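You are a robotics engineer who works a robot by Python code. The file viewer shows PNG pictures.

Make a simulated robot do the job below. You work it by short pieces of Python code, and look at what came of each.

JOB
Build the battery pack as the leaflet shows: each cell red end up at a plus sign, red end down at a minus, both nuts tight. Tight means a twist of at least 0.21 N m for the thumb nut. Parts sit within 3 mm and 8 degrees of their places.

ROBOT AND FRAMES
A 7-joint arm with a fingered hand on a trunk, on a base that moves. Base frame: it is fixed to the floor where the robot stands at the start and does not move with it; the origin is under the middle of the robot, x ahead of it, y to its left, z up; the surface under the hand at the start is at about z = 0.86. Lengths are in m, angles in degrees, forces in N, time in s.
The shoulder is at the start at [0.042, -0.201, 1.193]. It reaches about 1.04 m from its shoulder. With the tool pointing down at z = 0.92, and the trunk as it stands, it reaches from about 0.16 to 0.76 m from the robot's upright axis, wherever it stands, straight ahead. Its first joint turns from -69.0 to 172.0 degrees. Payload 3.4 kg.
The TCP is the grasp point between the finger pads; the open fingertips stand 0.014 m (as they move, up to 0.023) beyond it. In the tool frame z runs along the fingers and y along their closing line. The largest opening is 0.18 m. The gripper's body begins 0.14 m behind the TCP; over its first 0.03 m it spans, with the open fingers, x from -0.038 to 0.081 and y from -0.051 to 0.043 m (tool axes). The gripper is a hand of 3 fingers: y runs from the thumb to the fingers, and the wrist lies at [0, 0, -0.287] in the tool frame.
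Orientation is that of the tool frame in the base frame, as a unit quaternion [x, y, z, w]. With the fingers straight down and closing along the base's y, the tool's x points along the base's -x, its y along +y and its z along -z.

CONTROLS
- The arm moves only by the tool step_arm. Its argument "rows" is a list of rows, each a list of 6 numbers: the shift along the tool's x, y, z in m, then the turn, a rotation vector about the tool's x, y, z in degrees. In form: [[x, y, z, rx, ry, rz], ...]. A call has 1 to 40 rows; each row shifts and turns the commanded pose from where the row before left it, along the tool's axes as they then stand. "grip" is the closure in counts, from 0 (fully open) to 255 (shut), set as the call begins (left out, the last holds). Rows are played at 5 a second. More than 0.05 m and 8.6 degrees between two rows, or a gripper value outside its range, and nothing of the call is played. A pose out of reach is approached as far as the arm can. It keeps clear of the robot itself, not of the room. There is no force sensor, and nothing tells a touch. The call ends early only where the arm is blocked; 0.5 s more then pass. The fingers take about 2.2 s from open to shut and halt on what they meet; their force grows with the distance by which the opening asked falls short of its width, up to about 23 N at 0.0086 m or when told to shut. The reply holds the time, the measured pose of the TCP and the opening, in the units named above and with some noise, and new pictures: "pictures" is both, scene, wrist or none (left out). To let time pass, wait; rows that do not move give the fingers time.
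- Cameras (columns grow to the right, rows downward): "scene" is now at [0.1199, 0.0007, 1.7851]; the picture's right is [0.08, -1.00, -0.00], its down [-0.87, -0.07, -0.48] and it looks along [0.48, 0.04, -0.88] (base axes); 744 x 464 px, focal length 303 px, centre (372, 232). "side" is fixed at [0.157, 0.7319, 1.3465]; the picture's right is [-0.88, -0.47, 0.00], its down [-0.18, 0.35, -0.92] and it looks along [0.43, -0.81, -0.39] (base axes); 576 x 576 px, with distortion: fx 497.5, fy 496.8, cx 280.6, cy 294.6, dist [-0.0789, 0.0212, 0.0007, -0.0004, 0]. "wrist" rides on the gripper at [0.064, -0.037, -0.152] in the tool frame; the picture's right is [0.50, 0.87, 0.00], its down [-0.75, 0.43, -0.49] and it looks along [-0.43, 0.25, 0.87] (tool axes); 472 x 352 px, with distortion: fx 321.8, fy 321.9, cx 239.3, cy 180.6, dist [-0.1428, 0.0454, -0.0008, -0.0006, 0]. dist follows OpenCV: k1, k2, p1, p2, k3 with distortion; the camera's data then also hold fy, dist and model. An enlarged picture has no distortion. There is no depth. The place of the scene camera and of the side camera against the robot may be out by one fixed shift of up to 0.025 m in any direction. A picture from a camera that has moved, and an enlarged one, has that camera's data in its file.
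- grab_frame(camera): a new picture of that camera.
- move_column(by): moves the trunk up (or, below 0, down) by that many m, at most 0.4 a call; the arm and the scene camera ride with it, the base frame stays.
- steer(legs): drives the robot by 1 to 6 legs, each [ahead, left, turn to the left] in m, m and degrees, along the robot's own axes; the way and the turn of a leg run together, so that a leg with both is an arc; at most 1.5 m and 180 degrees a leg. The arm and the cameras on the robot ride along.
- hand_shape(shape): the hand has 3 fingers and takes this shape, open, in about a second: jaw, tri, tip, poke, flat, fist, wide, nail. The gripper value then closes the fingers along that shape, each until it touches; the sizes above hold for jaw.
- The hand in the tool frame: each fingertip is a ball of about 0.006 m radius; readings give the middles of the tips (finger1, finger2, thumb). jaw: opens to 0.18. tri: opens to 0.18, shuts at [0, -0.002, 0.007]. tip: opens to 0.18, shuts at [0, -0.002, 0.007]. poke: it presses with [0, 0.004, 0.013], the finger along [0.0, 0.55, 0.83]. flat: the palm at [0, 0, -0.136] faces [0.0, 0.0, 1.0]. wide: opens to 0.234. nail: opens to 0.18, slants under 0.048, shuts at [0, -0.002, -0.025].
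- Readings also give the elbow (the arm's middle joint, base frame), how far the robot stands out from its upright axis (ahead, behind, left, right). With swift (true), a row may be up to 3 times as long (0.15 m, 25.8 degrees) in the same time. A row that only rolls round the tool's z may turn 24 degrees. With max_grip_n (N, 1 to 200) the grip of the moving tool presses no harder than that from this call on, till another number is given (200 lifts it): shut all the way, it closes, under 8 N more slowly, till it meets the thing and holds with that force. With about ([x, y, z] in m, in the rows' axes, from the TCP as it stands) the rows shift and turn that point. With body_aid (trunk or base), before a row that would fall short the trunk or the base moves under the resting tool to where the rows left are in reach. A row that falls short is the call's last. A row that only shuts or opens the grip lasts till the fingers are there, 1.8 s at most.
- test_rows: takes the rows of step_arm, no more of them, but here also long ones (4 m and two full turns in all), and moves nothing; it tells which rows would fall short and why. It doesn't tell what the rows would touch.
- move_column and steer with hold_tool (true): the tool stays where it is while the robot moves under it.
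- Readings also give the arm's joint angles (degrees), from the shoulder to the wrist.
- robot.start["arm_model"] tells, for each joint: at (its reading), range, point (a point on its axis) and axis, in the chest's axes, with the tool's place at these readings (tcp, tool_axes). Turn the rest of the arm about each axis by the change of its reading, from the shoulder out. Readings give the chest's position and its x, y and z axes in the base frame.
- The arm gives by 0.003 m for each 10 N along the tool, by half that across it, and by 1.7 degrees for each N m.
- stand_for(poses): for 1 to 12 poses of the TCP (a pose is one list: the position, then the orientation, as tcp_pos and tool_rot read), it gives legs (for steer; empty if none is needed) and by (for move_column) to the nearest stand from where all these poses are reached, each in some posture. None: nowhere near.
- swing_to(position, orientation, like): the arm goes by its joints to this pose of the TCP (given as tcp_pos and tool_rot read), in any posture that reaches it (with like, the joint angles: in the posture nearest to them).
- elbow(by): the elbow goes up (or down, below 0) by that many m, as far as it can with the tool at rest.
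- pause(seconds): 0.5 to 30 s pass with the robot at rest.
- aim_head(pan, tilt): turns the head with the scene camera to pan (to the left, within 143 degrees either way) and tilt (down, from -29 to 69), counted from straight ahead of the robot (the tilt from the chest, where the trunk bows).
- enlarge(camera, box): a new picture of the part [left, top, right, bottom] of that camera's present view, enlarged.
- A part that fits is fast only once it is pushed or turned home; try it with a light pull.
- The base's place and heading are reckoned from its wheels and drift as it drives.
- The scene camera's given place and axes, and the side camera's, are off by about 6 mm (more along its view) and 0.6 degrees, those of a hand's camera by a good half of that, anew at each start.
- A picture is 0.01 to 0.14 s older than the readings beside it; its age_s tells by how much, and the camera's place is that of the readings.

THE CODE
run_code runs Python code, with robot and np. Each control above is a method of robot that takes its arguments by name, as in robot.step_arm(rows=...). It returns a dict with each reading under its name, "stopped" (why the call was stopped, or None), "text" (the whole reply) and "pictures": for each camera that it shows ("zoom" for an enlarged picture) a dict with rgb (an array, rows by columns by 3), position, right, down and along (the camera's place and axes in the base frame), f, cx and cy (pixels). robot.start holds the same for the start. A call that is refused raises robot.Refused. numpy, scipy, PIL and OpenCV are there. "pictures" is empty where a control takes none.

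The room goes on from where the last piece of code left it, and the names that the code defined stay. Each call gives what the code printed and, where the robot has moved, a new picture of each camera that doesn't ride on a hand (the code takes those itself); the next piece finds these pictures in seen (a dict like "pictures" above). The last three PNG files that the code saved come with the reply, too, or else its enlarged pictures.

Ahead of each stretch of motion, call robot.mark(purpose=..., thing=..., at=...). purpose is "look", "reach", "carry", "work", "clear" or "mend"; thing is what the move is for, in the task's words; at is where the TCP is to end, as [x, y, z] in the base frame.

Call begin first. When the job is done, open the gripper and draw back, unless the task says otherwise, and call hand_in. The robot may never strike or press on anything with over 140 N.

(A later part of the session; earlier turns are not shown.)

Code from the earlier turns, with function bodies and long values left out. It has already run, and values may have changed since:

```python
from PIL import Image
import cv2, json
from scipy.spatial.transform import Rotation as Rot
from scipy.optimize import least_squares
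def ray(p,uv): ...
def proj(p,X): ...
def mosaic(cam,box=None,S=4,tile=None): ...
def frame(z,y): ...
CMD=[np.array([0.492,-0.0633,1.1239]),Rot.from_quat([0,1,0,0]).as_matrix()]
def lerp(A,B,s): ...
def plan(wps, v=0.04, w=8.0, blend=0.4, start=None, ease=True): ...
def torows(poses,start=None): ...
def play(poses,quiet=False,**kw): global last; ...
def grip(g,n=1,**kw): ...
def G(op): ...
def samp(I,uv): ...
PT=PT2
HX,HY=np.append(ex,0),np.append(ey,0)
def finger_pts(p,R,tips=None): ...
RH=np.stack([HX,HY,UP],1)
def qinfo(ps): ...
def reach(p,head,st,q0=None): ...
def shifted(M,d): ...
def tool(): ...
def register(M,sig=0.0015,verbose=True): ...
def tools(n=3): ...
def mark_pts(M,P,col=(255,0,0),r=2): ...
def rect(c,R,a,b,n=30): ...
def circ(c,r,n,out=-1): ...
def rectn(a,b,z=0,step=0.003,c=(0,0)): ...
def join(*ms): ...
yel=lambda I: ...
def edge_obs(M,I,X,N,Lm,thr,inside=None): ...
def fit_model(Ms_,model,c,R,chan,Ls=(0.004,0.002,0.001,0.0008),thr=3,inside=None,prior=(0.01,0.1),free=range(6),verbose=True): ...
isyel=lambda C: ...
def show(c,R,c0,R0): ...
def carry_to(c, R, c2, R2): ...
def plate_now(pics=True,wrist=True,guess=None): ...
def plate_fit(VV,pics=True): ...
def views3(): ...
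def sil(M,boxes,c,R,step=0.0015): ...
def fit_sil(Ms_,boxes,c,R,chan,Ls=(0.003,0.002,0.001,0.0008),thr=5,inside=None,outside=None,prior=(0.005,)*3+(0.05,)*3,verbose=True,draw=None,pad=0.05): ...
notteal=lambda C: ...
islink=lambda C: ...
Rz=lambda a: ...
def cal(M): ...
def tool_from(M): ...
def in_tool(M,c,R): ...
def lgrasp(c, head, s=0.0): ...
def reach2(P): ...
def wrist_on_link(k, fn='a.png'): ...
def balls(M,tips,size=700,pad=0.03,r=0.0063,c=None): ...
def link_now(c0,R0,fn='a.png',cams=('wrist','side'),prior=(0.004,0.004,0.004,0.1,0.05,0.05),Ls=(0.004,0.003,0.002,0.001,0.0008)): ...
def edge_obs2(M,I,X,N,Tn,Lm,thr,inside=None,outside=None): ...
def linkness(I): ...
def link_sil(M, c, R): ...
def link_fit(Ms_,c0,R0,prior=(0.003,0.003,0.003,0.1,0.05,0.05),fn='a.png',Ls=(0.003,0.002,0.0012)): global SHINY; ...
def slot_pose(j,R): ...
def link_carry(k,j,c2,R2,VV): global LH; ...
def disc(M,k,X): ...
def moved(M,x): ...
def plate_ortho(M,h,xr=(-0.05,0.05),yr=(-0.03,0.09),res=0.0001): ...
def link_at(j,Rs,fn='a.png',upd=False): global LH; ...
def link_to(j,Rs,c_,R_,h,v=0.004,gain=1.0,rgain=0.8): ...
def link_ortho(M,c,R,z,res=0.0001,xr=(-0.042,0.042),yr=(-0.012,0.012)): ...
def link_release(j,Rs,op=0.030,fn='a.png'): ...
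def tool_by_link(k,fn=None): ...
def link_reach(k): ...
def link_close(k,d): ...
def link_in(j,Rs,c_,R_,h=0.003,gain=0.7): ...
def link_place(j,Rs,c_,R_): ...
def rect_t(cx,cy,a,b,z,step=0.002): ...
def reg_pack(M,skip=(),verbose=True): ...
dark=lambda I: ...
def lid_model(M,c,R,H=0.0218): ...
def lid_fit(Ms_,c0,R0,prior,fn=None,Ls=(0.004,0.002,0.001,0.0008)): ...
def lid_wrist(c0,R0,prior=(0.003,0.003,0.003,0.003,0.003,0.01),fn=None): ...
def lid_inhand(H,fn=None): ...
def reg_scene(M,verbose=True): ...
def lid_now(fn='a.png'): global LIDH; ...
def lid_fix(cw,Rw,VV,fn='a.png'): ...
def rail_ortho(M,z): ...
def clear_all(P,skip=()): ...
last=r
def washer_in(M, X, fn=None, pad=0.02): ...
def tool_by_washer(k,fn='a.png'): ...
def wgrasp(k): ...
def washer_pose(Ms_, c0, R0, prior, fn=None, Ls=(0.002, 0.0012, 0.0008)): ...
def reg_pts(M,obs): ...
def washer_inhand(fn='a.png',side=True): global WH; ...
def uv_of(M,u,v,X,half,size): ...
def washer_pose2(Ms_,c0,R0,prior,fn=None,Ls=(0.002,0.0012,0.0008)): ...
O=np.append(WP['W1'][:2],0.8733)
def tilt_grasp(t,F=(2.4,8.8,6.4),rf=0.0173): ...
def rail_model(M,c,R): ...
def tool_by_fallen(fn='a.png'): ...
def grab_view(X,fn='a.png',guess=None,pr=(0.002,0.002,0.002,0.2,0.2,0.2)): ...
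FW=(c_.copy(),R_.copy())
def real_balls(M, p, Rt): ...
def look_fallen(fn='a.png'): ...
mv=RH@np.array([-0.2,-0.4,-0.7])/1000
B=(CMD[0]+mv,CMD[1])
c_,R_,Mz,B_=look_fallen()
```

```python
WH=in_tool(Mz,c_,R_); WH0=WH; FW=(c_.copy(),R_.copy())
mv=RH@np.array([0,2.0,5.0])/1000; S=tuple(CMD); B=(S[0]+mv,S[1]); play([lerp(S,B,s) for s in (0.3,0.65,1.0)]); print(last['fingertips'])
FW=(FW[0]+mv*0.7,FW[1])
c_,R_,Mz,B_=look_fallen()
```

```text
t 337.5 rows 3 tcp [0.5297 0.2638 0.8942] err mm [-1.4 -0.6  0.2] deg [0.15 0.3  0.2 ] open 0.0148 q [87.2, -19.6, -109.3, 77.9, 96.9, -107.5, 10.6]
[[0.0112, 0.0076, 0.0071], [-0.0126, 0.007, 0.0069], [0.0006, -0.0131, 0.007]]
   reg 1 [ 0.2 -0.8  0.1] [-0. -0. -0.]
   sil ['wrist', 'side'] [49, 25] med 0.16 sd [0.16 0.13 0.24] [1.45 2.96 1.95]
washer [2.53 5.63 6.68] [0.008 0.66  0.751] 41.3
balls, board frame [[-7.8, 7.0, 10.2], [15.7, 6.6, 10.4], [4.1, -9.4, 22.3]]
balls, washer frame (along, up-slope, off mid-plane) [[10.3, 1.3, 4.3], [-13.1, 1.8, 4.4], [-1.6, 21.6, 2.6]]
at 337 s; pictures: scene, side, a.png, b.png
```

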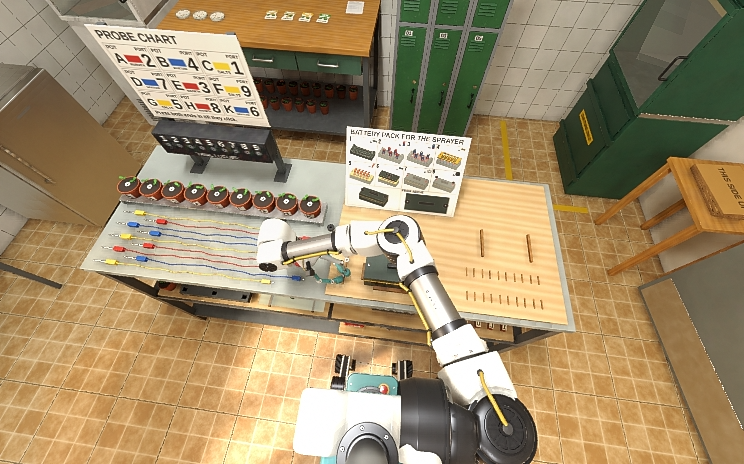

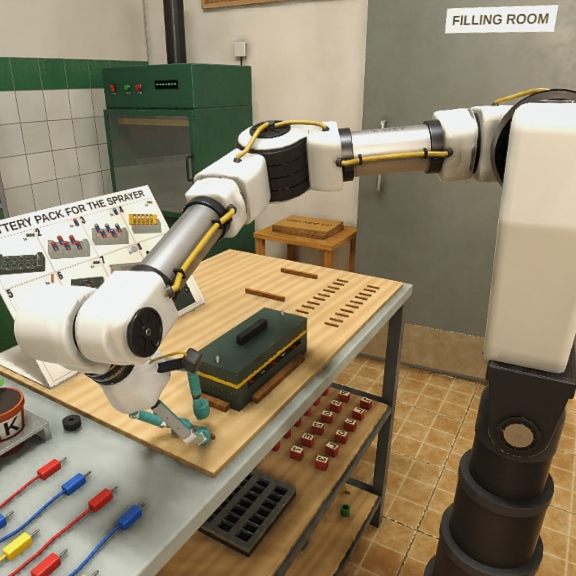

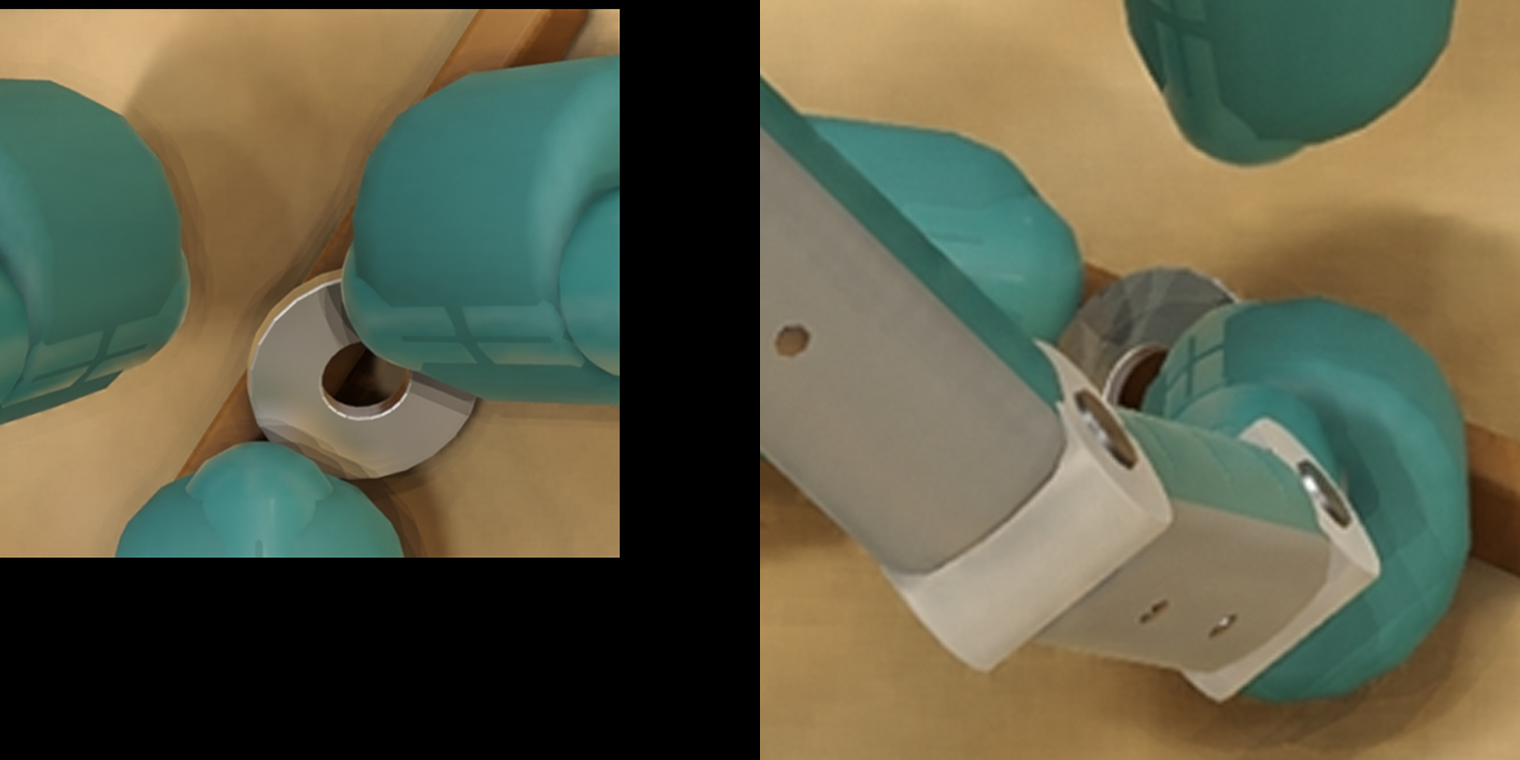

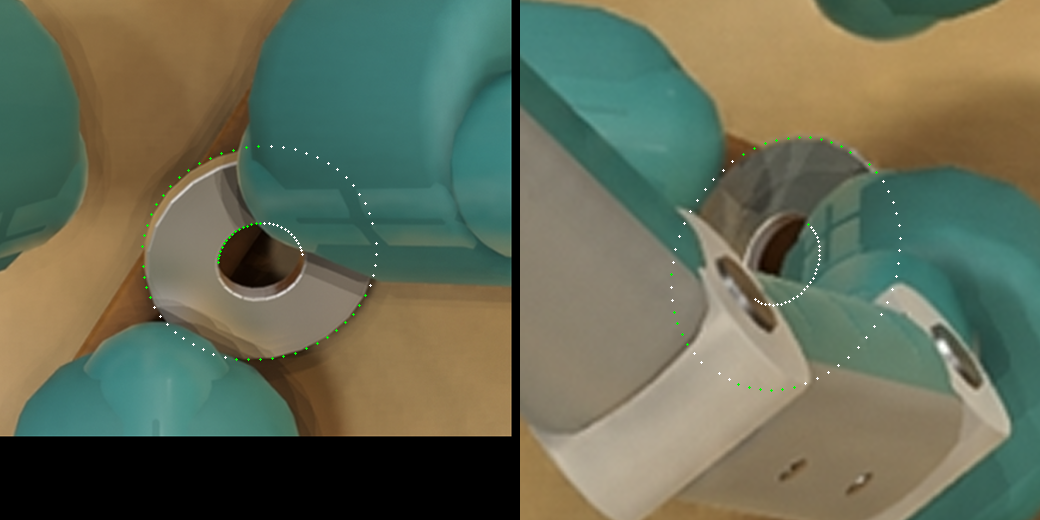

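```python
print({k:last[k] for k in ('time','tcp_pos','opening','fingertips','joint angles')})
FW=(O+RH@np.array([2.5,5.8,6.9])/1000,RH@Rot.from_euler('x',-41,degrees=True).as_matrix())
c_,R_,Mz,B_=look_fallen()
p,Rt=tool_from(Mz); EB=p-CMD[0]; b2=CMD[1].T@(B_[1]-CMD[0]); print('finger 2 in commanded frame',b2, 'e',EB)
print(np.round(RH.T@(PT['BL']-O)*1000))
def ball_pose(P,tilt,side=5):
    y=RH@[0,np.cos(np.radians(tilt)),-np.sin(np.radians(tilt))]; z=RH@[0,-np.sin(np.radians(tilt)),-np.cos(np.radians(tilt))]
    R=Rot.from_rotvec(HY*np.radians(side)).as_matrix()@frame(z,y); return (O+RH@np.array(P,float)/1000-R@b2,R)
hx=float((RH.T@(c_-O))[0]*1000)
ps=plan([ball_pose((15.0,9.6,14.0),35,1),ball_pose((hx,11.6,13.8),31,5)],v=0.005,w=3)
print(qinfo(ps)); print(robot.test_rows(rows=torows(ps+plan([ball_pose((hx,31,6.5),26)],v=0.005,start=ps[-1])))['text'][:200])
for p_,R__ in ps: print(np.round((np.array([p_+R__@(CMD[1].T@(b-CMD[0])) for b in B_])-O)@RH*1000,1).tolist())
```

```text
{'time': 337.5, 'tcp_pos': [0.5297, 0.2638, 0.8942], 'opening': 0.0148, 'fingertips': [[0.0112, 0.0076, 0.0071], [-0.0126, 0.007, 0.0069], [0.0006, -0.0131, 0.007]], 'joint angles': [87.2, -19.6, -109.3, 77.9, 96.9, -107.5, 10.6]}
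   reg 1 [ 0.2 -0.8  0.1] [-0. -0. -0.]
   sil ['wrist', 'side'] [49, 22] med 0.12 sd [0.17 0.14 0.26] [1.54 3.12 1.99]
washer [2.56 5.57 6.56] [0.01  0.663 0.749] 41.5
balls, board frame [[-7.7, 7.1, 10.2], [15.7, 6.6, 10.5], [4.1, -9.4, 22.3]]
balls, washer frame (along, up-slope, off mid-plane) [[10.3, 1.3, 4.4], [-13.1, 1.8, 4.5], [-1.5, 21.6, 2.7]]
finger 2 in commanded frame [-0.0147  0.0069  0.0076] e [ 0.0032 -0.0009 -0.0007]
[-70.  53.  -2.]
{'rows': 5, 'elbow': np.float64(82.0), 'q6': np.float64(-107.0), 'q7': np.float64(9.0), 'ikerr': np.float64(0.0)}
every row is in reach
fingertips at the last pose, as now bent (base frame): [[0.505, 0.291, 0.884], [0.528, 0.29, 0.882], [0.516, 0.273, 0.891]]
[[-8.0, 8.3, 11.8], [15.4, 7.8, 11.9], [3.9, -8.3, 23.7]]
[[-10.5, 10.3, 14.2], [12.9, 9.8, 13.8], [1.6, -6.6, 25.3]]
[[-14.6, 11.1, 14.9], [8.8, 10.6, 13.9], [-2.2, -6.1, 25.3]]
[[-18.7, 11.8, 15.4], [4.6, 11.3, 13.8], [-6.1, -5.7, 25.1]]
[[-20.8, 12.1, 15.6], [2.6, 11.6, 13.8], [-8.1, -5.4, 25.0]]
at 337 s; pictures: scene, side, a.png, b.png
```

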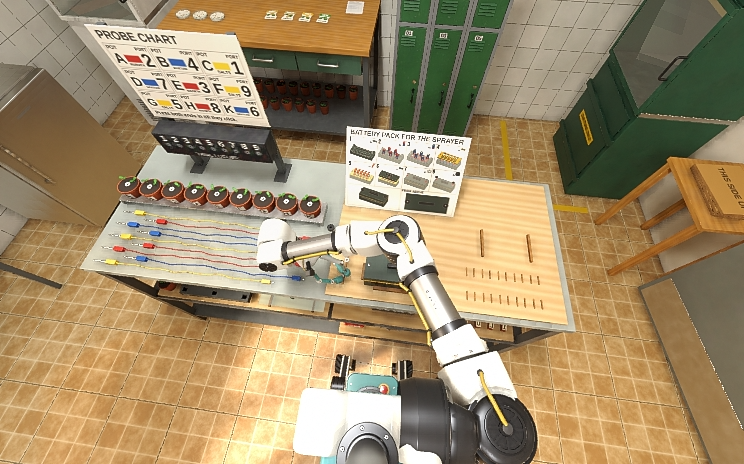

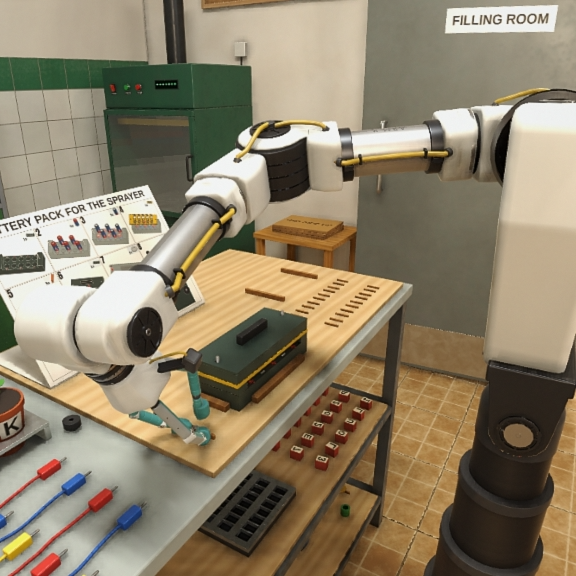

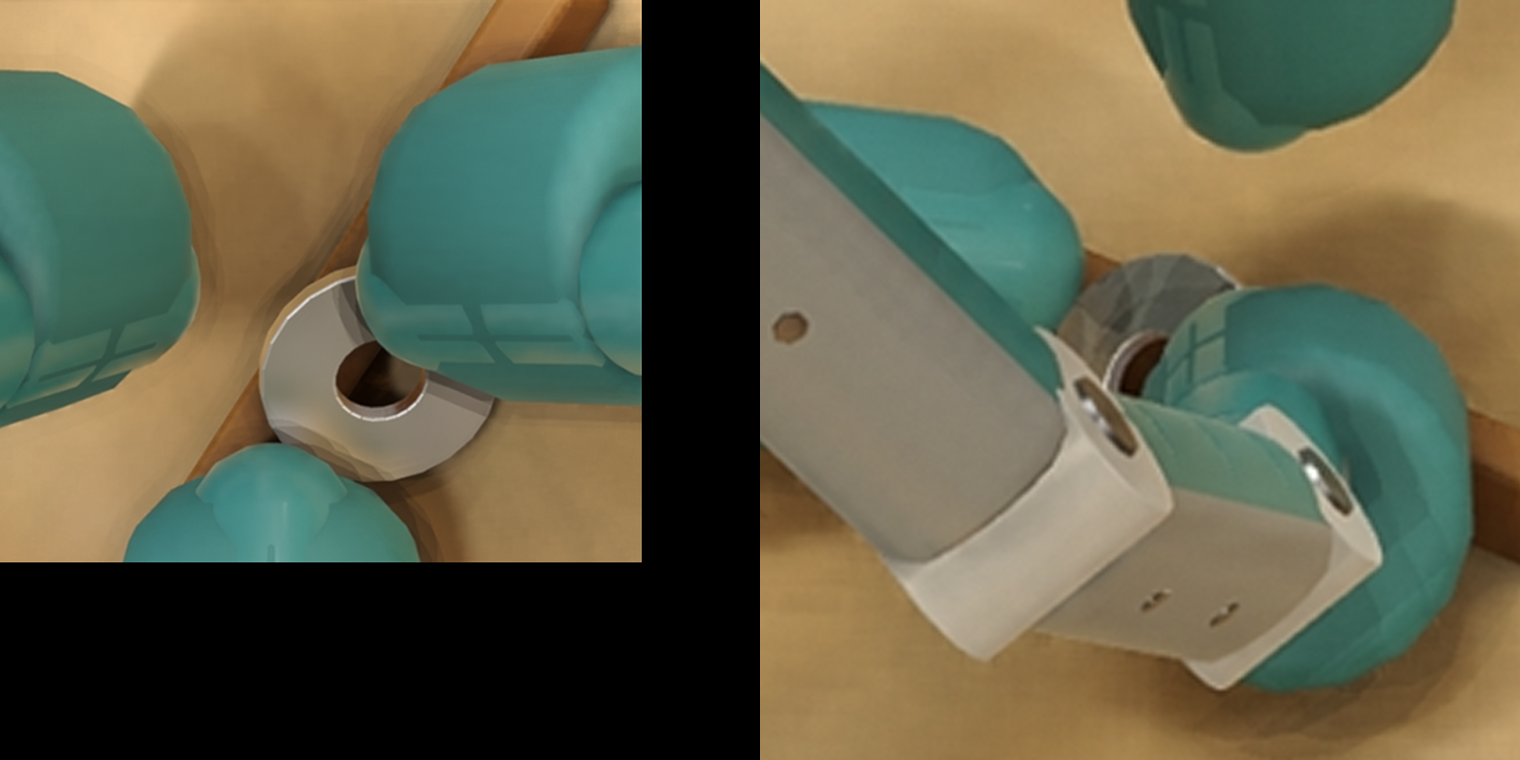

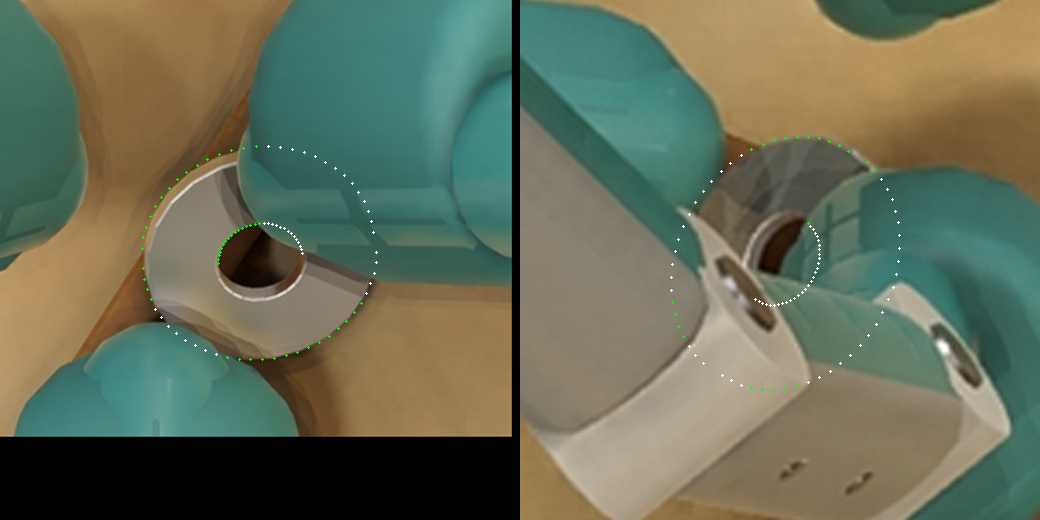

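```python
c_,R_,Mz2,B_=look_fallen()
Ms=cal(mosaic('side',None,3)); Image.fromarray(Ms['rgb']).save('c.png')
print(last['fingertips'], last['opening'])
for p,R in ps: print(np.round(RH.T@(p+R@b2-O)*1000,1), np.round(RH.T@R[:,2],3))
```

```text
reg 1 [ 0.2 -0.8  0.1] [-0. -0. -0.]
   sil ['wrist', 'side'] [50, 25] med 0.18 sd [0.17 0.14 0.26] [1.49 3.71 2.94]
washer [2.59 5.52 6.33] [0.002 0.679 0.734] 42.8
balls, board frame [[-7.7, 7.0, 10.2], [15.7, 6.6, 10.4], [4.1, -9.4, 22.3]]
balls, washer frame (along, up-slope, off mid-plane) [[10.3, 1.5, 4.7], [-13.1, 2.0, 4.6], [-1.5, 21.8, 2.4]]
[[0.0112, 0.0076, 0.0071], [-0.0126, 0.007, 0.0069], [0.0006, -0.0131, 0.007]] 0.0148
[15.4  7.8 11.9] [-0.006 -0.586 -0.81 ]
[12.9  9.8 13.8] [-0.024 -0.565 -0.825]
[ 8.8 10.6 13.9] [-0.044 -0.545 -0.838]
[ 4.6 11.3 13.8] [-0.065 -0.525 -0.849]
[ 2.6 11.6 13.8] [-0.075 -0.515 -0.854]
at 337 s; pictures: a.png, b.png, c.png
```

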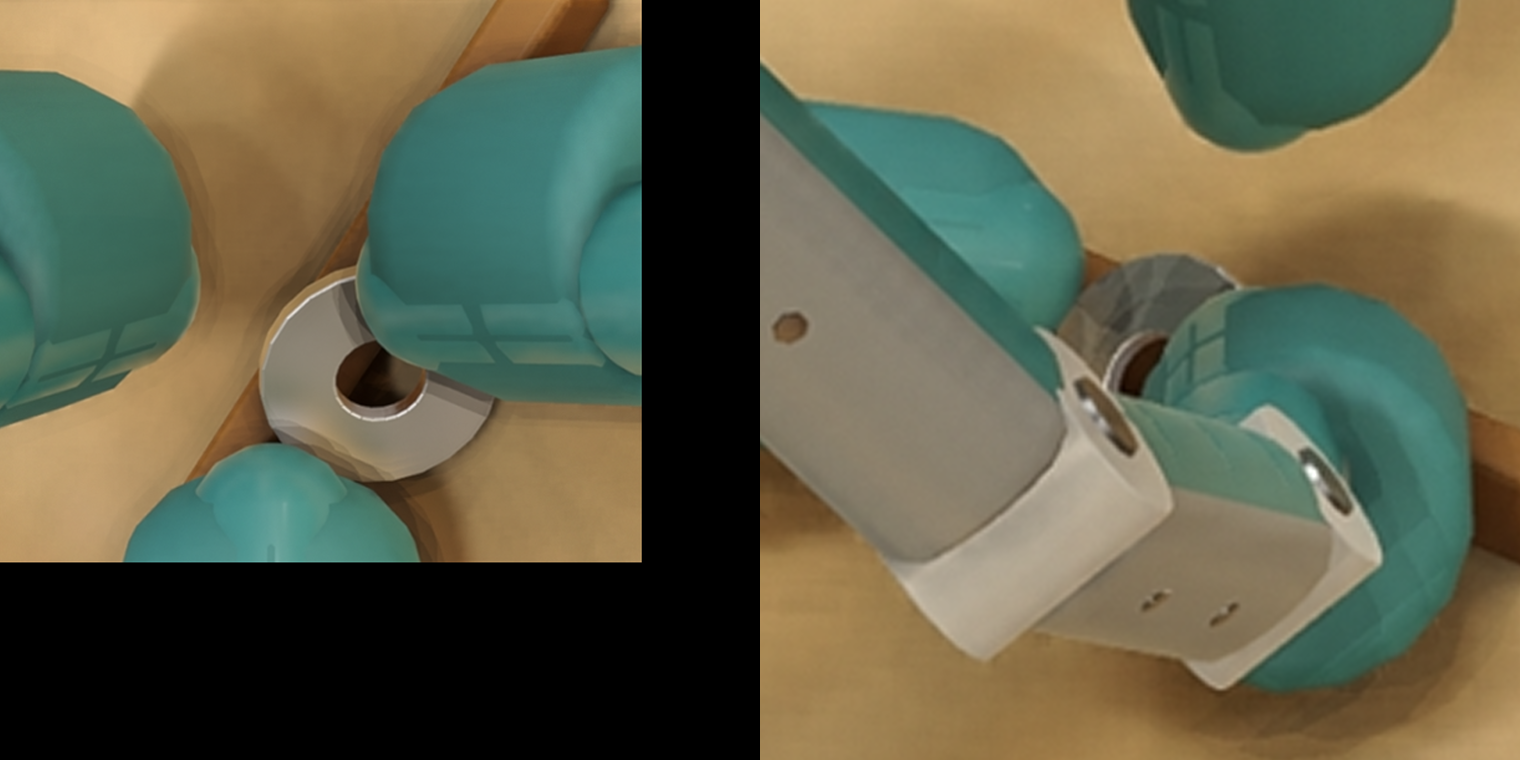

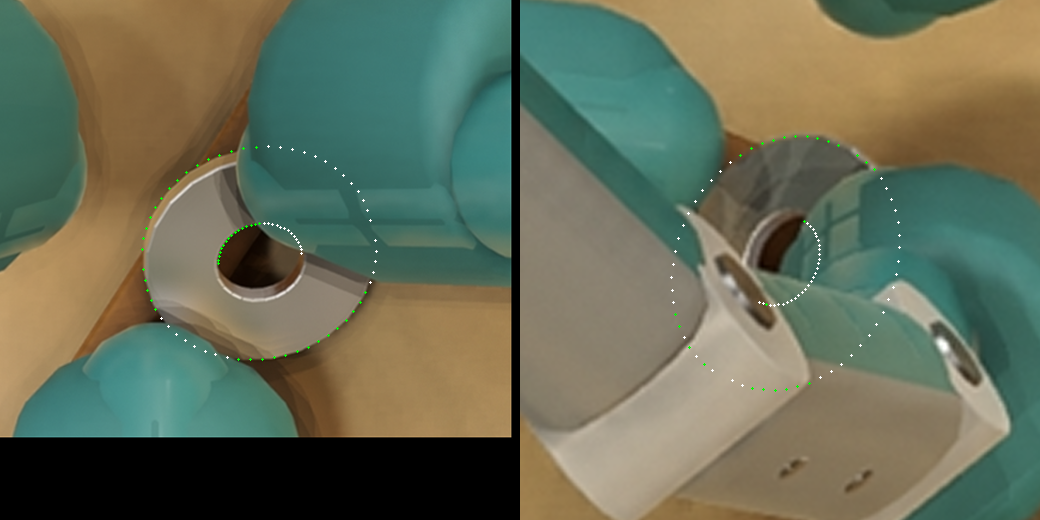

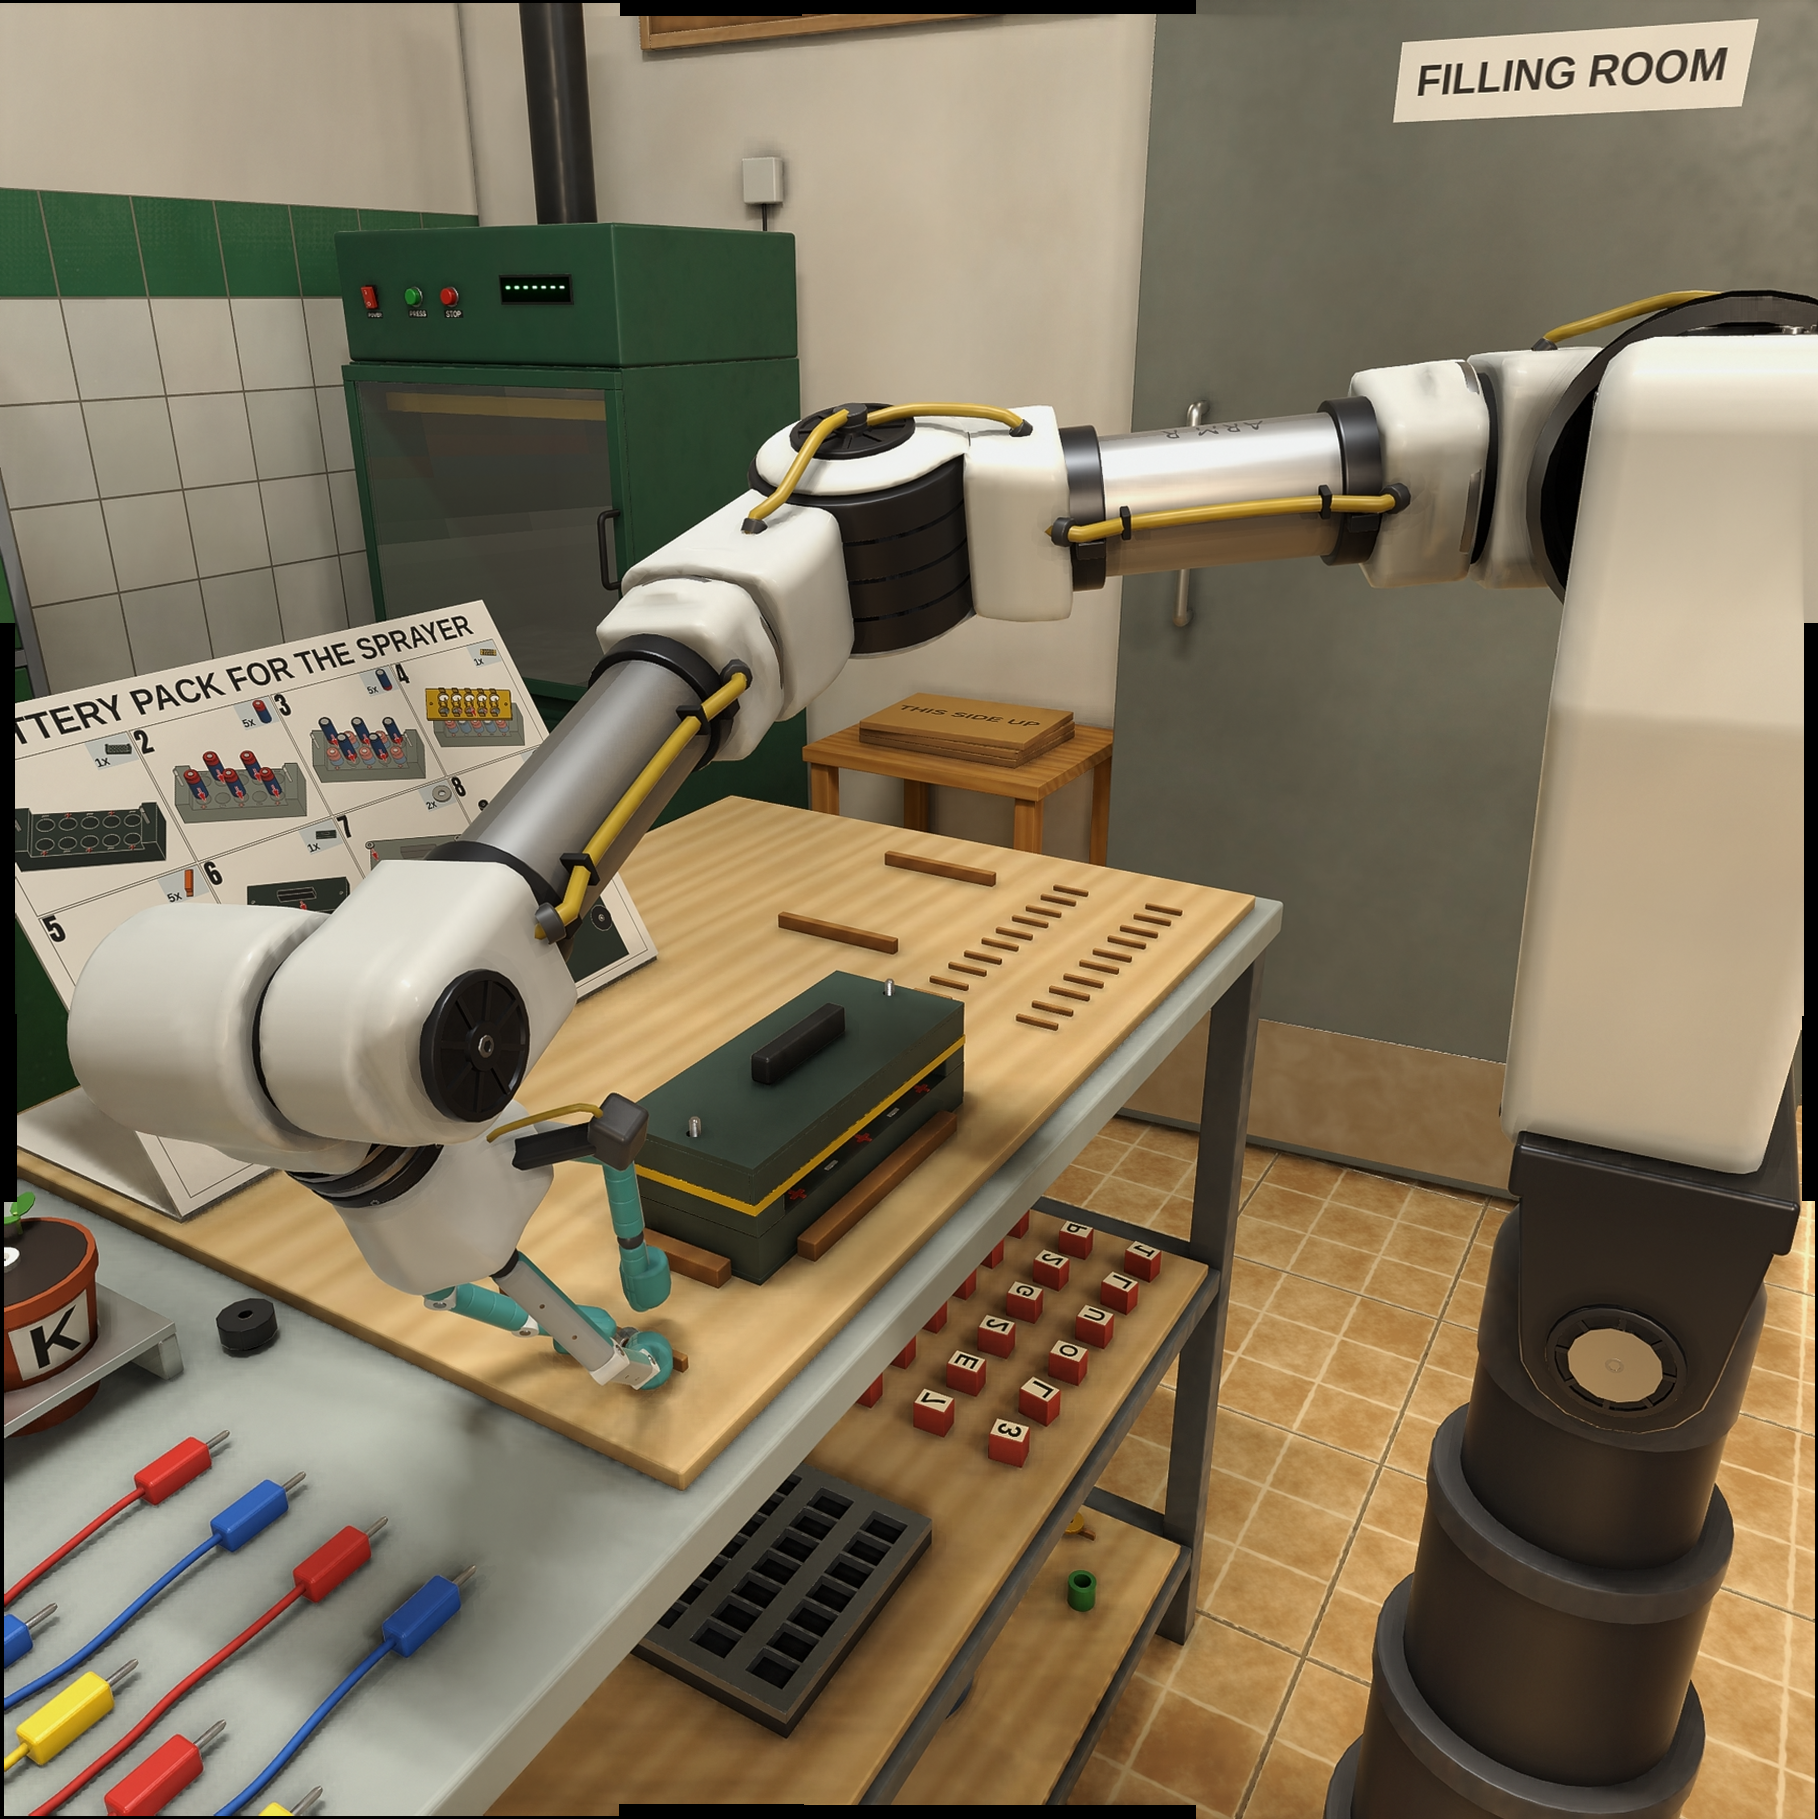

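```python
robot.mark(purpose='mend',thing='washer',at=[float(x) for x in np.round(ps[-1][0],4)])
play(ps)
c_,R_,Mz2,B_=look_fallen()
```

```text
t 338.9 rows 5 tcp [0.5162 0.2666 0.8987] err mm [-2.9 -2.5  0.3] deg [ 0.1  -0.07  0.15] open 0.0151 q [87.4, -15.2, -105.3, 82.6, 98.4, -104.9, 10.0]
   reg 1 [-0.4 -0.8 -0. ] [-0.  0. -0.]
   sil ['wrist', 'side'] [33, 42] med 0.35 sd [0.14 0.15 0.23] [2.48 3.13 3.  ]
washer [1.81 6.36 7.59] [0.043 0.745 0.666] 48.2
balls, board frame [[-22.8, 11.0, 17.5], [1.2, 10.6, 15.6], [-9.7, -7.4, 27.4]]
balls, washer frame (along, up-slope, off mid-plane) [[25.0, 4.3, 9.8], [1.0, 3.1, 9.3], [11.7, 23.9, 3.2]]
at 339 s; pictures: scene, side, a.png, b.png
```

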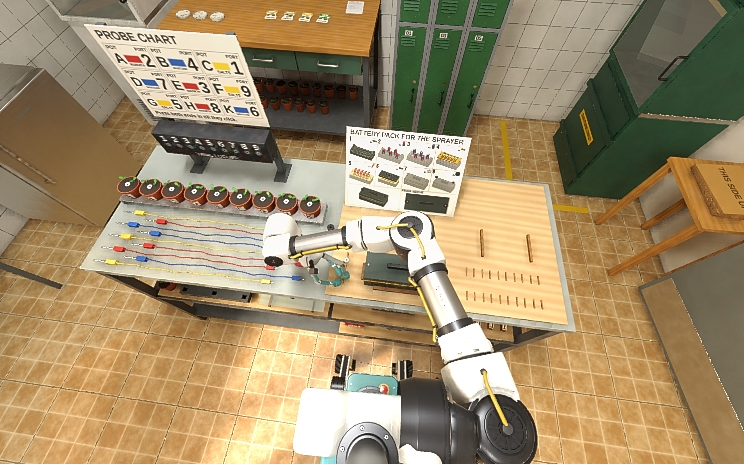

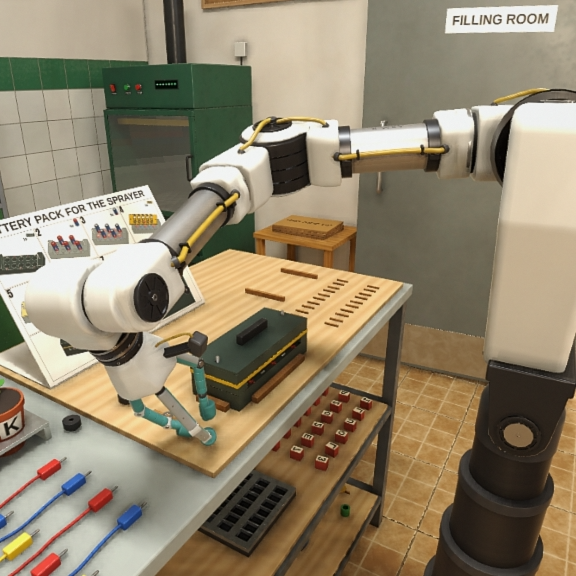

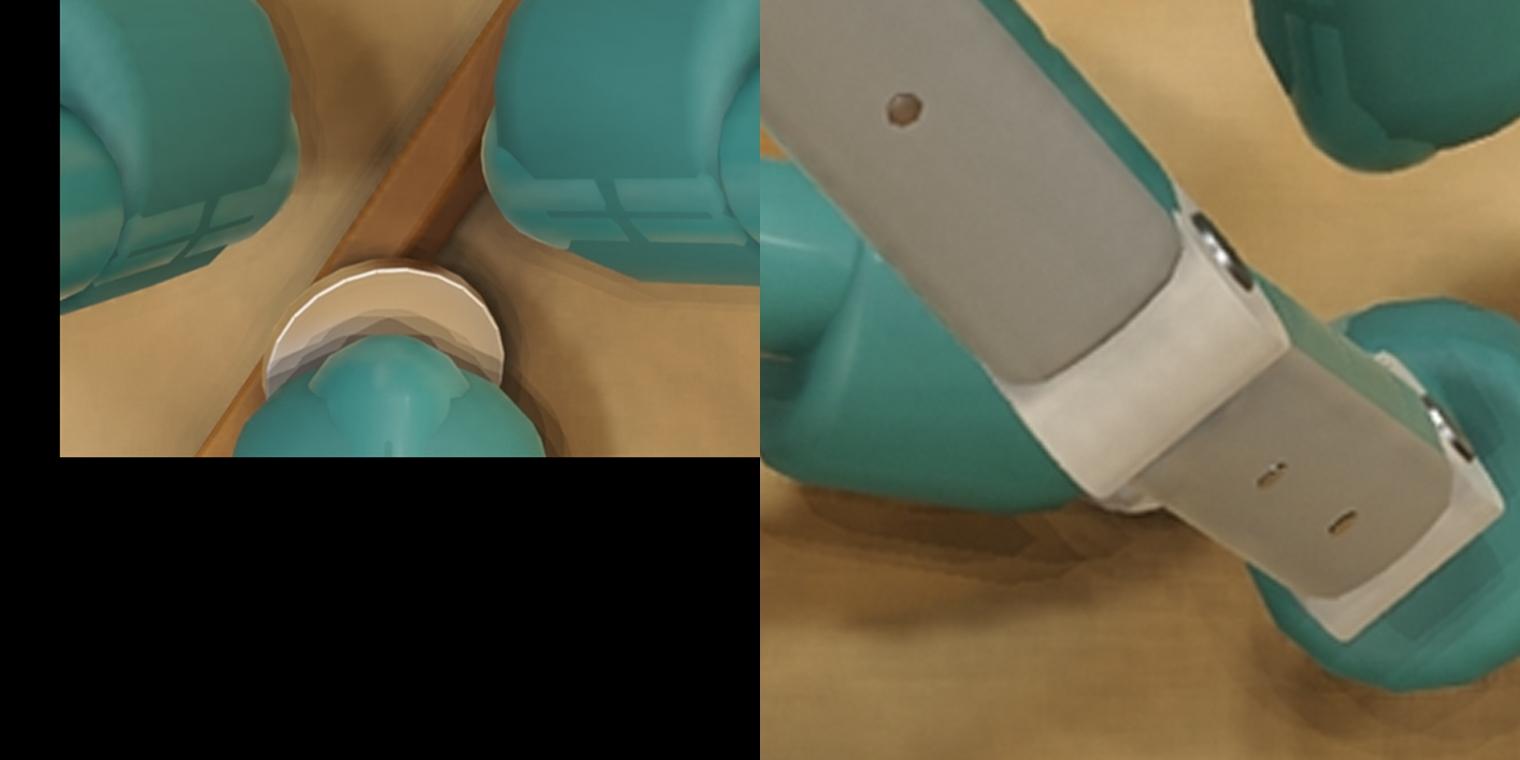

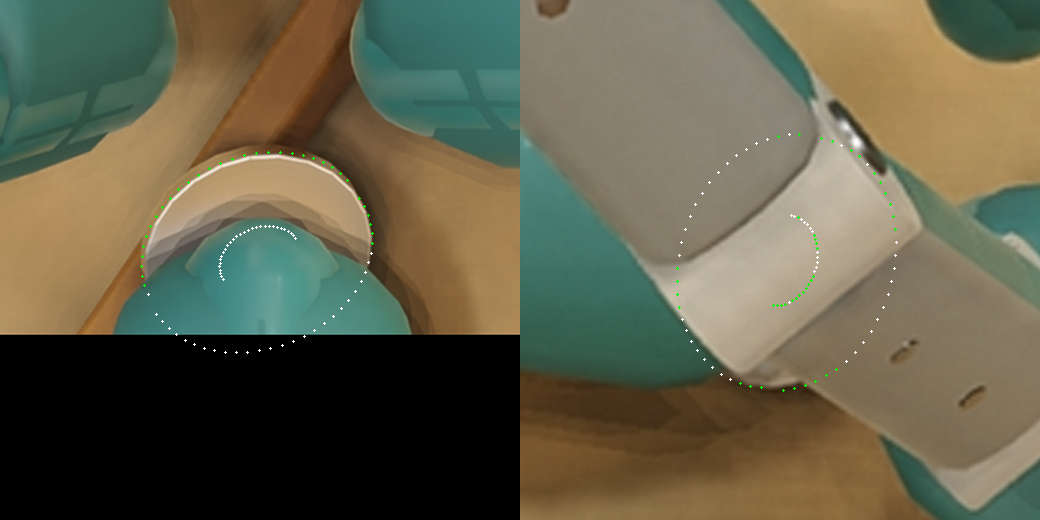

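```python
E_=np.array([-1.4,-1.0,1.8])
wp=[ball_pose(np.array([2.5,9.5,10.0])-E_,31)+(0.012,),ball_pose(np.array([2.5,14.0,9.3])-E_,30)+(0.010,),ball_pose(np.array([2.5,16.5,6.1])-E_,29)+(0.010,),ball_pose(np.array([2.5,26,6.1])-E_,28)+(0.02,)]
ps=plan(wp,v=0.012,w=4,blend=0.25)
for p,R in ps: print(np.round(RH.T@(p+R@b2-O)*1000+E_,1), np.round(RH.T@R[:,2],3))
print(robot.test_rows(rows=torows(ps))['text'][:300])
```

```text
[ 2.5 13.8  9.2] [-0.075 -0.5   -0.863]
[ 2.5 26.   6.1] [-0.077 -0.469 -0.88 ]
every row is in reach
fingertips at the last pose, as now bent (base frame): [[0.506, 0.287, 0.882], [0.529, 0.286, 0.879], [0.517, 0.268, 0.89]]
at 339 s; pictures: scene, side
```

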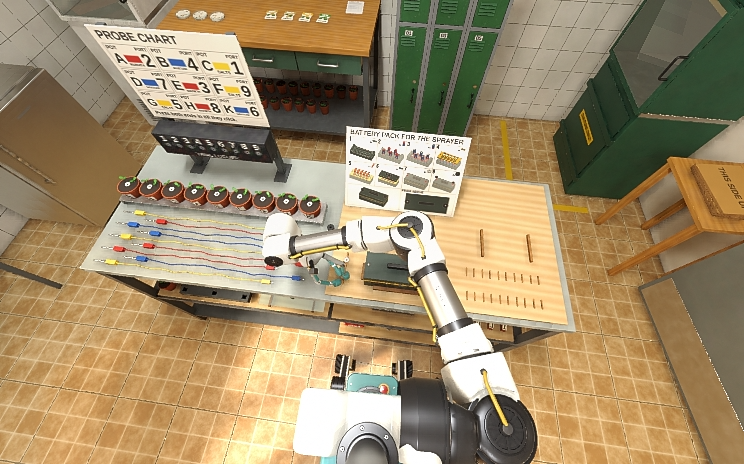

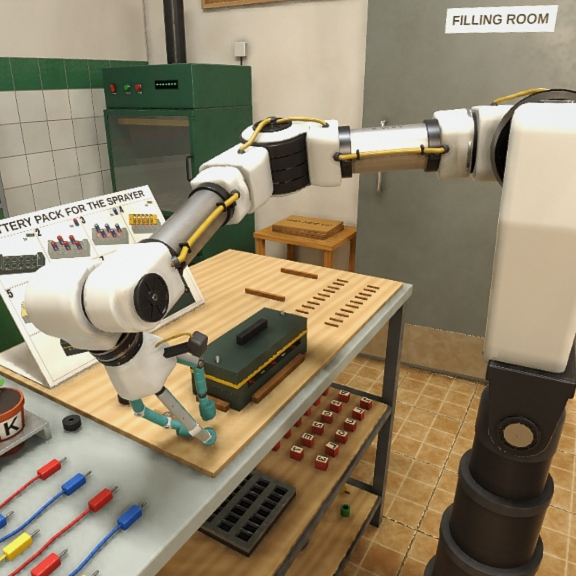

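```python
p,Rt=tools(8); t=last['fingertips'][1]
print(np.round(RH.T@(p+Rt@[t[0],t[1],0.0066]-O)*1000,1), np.round((p-CMD[0])*1000,1), last['fingertips'])
wp=[ball_pose(np.array([2.5,9.5,10.0])-E_,31)+(0.0025,),ball_pose(np.array([2.5,14.0,9.3])-E_,30)+(0.002,),ball_pose(np.array([2.5,16.5,6.1])-E_,29)+(0.002,),ball_pose(np.array([2.5,26,6.1])-E_,28)+(0.003,)]
ps=plan(wp,v=0.002,w=4,blend=0.25)
for p,R in ps: 
    F=finger_pts(p+RH@E_/1000,R); print(np.round(RH.T@(p+R@b2-O)*1000+E_,1), np.round(((F[:,2]-F[:,3]-O[2])*1000).reshape(9,12).min(1),1))
```

```text
[ 1.7 11.4 15.7] [ 1.8 -1.1  0.9] [[0.0112, 0.0076, 0.0071], [-0.0119, 0.0072, 0.0084], [0.0003, -0.0144, 0.0068]]
[ 1.4 10.4 14.5] [ 10.6  30.9  68.4   7.7  24.4  59.3  21.2  60.6 110.1]
[ 2.   9.9 12.3] [  8.4  28.7  66.1   5.5  22.2  57.   19.   58.4 107.9]
[ 2.5 10.  10.1] [  6.3  26.6  64.1   3.4  20.1  55.   16.9  56.2 105.8]
[ 2.5 11.8  9.6] [  5.8  26.3  64.1   2.9  19.8  55.   16.2  55.5 105.1]
[ 2.5 13.7  9.2] [  5.4  26.1  64.1   2.5  19.6  55.   15.7  54.9 104.6]
[ 2.5 15.1  7.9] [  4.1  25.   63.3   1.2  18.6  54.2  14.2  53.4 103.1]
[ 2.5 16.4  6.5] [  2.7  23.8  62.4  -0.3  17.4  53.3  12.7  51.7 101.6]
[ 2.5 18.9  6.1] [  2.3  23.6  62.3  -0.7  17.1  53.2  12.1  51.1 101. ]
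[ 2.5 21.7  6.1] [  2.3  23.7  62.6  -0.7  17.3  53.5  12.1  51.  100.9]
[ 2.5 24.6  6.1] [  2.3  23.9  62.9  -0.7  17.4  53.8  12.   50.8 100.8]
[ 2.5 26.   6.1] [  2.3  24.   63.1  -0.7  17.5  54.   11.9  50.8 100.8]
at 339 s; pictures: none, as the robot has not moved
```

```python
robot.mark(purpose='mend',thing='washer',at=[float(x) for x in np.round(ps[-1][0],4)])
play(ps)
X=O+RH@[0.0025,0.026,0.0016]
Mz,Md_=grab_view(X)
p,Rt=tool_from(Mz); print(np.round((real_balls(Mz,p,Rt)-O)@RH*1000,1), last['fingertips'])
```

```text
t 341.7 rows 11 tcp [0.5187 0.284  0.8901] err mm [-2.5  0.1  1.3] deg [0.31 0.22 0.22] open 0.0156 q [86.2, -15.5, -104.7, 81.4, 96.8, -102.7, 9.0]
   reg 1 [ 0.6 -0.6  0.2] [-0.   -0.01 -0.  ]
[[-22.3  27.5   9. ]
 [  2.   27.6   6.8]
 [ -9.3   8.7  17.8]] [[0.0112, 0.0076, 0.0071], [-0.0118, 0.007, 0.0078], [0.0003, -0.0144, 0.0068]]
at 342 s; pictures: scene, side, a.png
```

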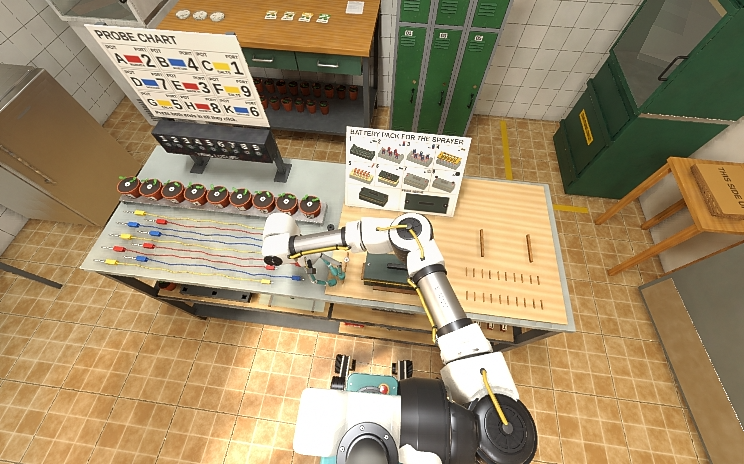

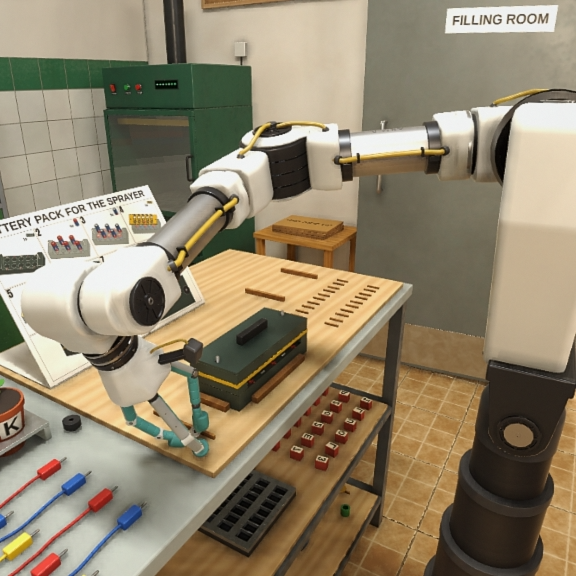

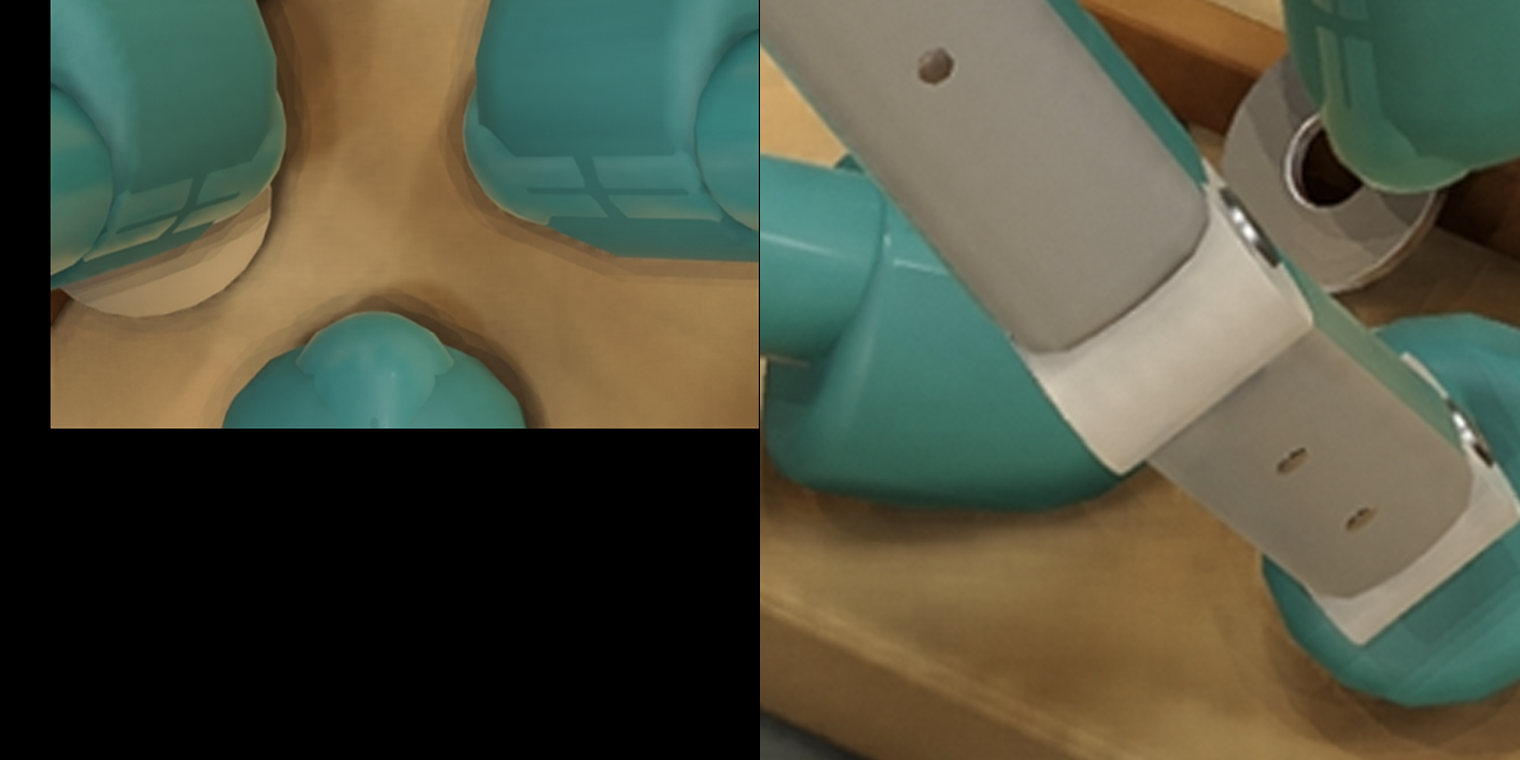

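```python
c_,R_,Mz2,B_=look_fallen()
Image.fromarray(cal(mosaic('wrist',None,3))['rgb']).save('c.png')
```

```text
reg 1 [ 0.6 -0.6  0.2] [-0.   -0.01 -0.  ]
   sil ['wrist', 'side'] [26, 43] med 0.15 sd [0.21 0.28 0.28] [2.22 4.02 6.02]
washer [1.3  6.14 7.47] [-0.007  0.687  0.727] 43.4
balls, board frame [[-22.3, 27.5, 9.0], [2.0, 27.6, 6.8], [-9.2, 8.7, 17.8]]
balls, washer frame (along, up-slope, off mid-plane) [[23.5, -14.5, 16.8], [-0.8, -16.1, 15.0], [10.5, 5.2, 10.1]]
at 342 s; pictures: a.png, b.png, c.png
```

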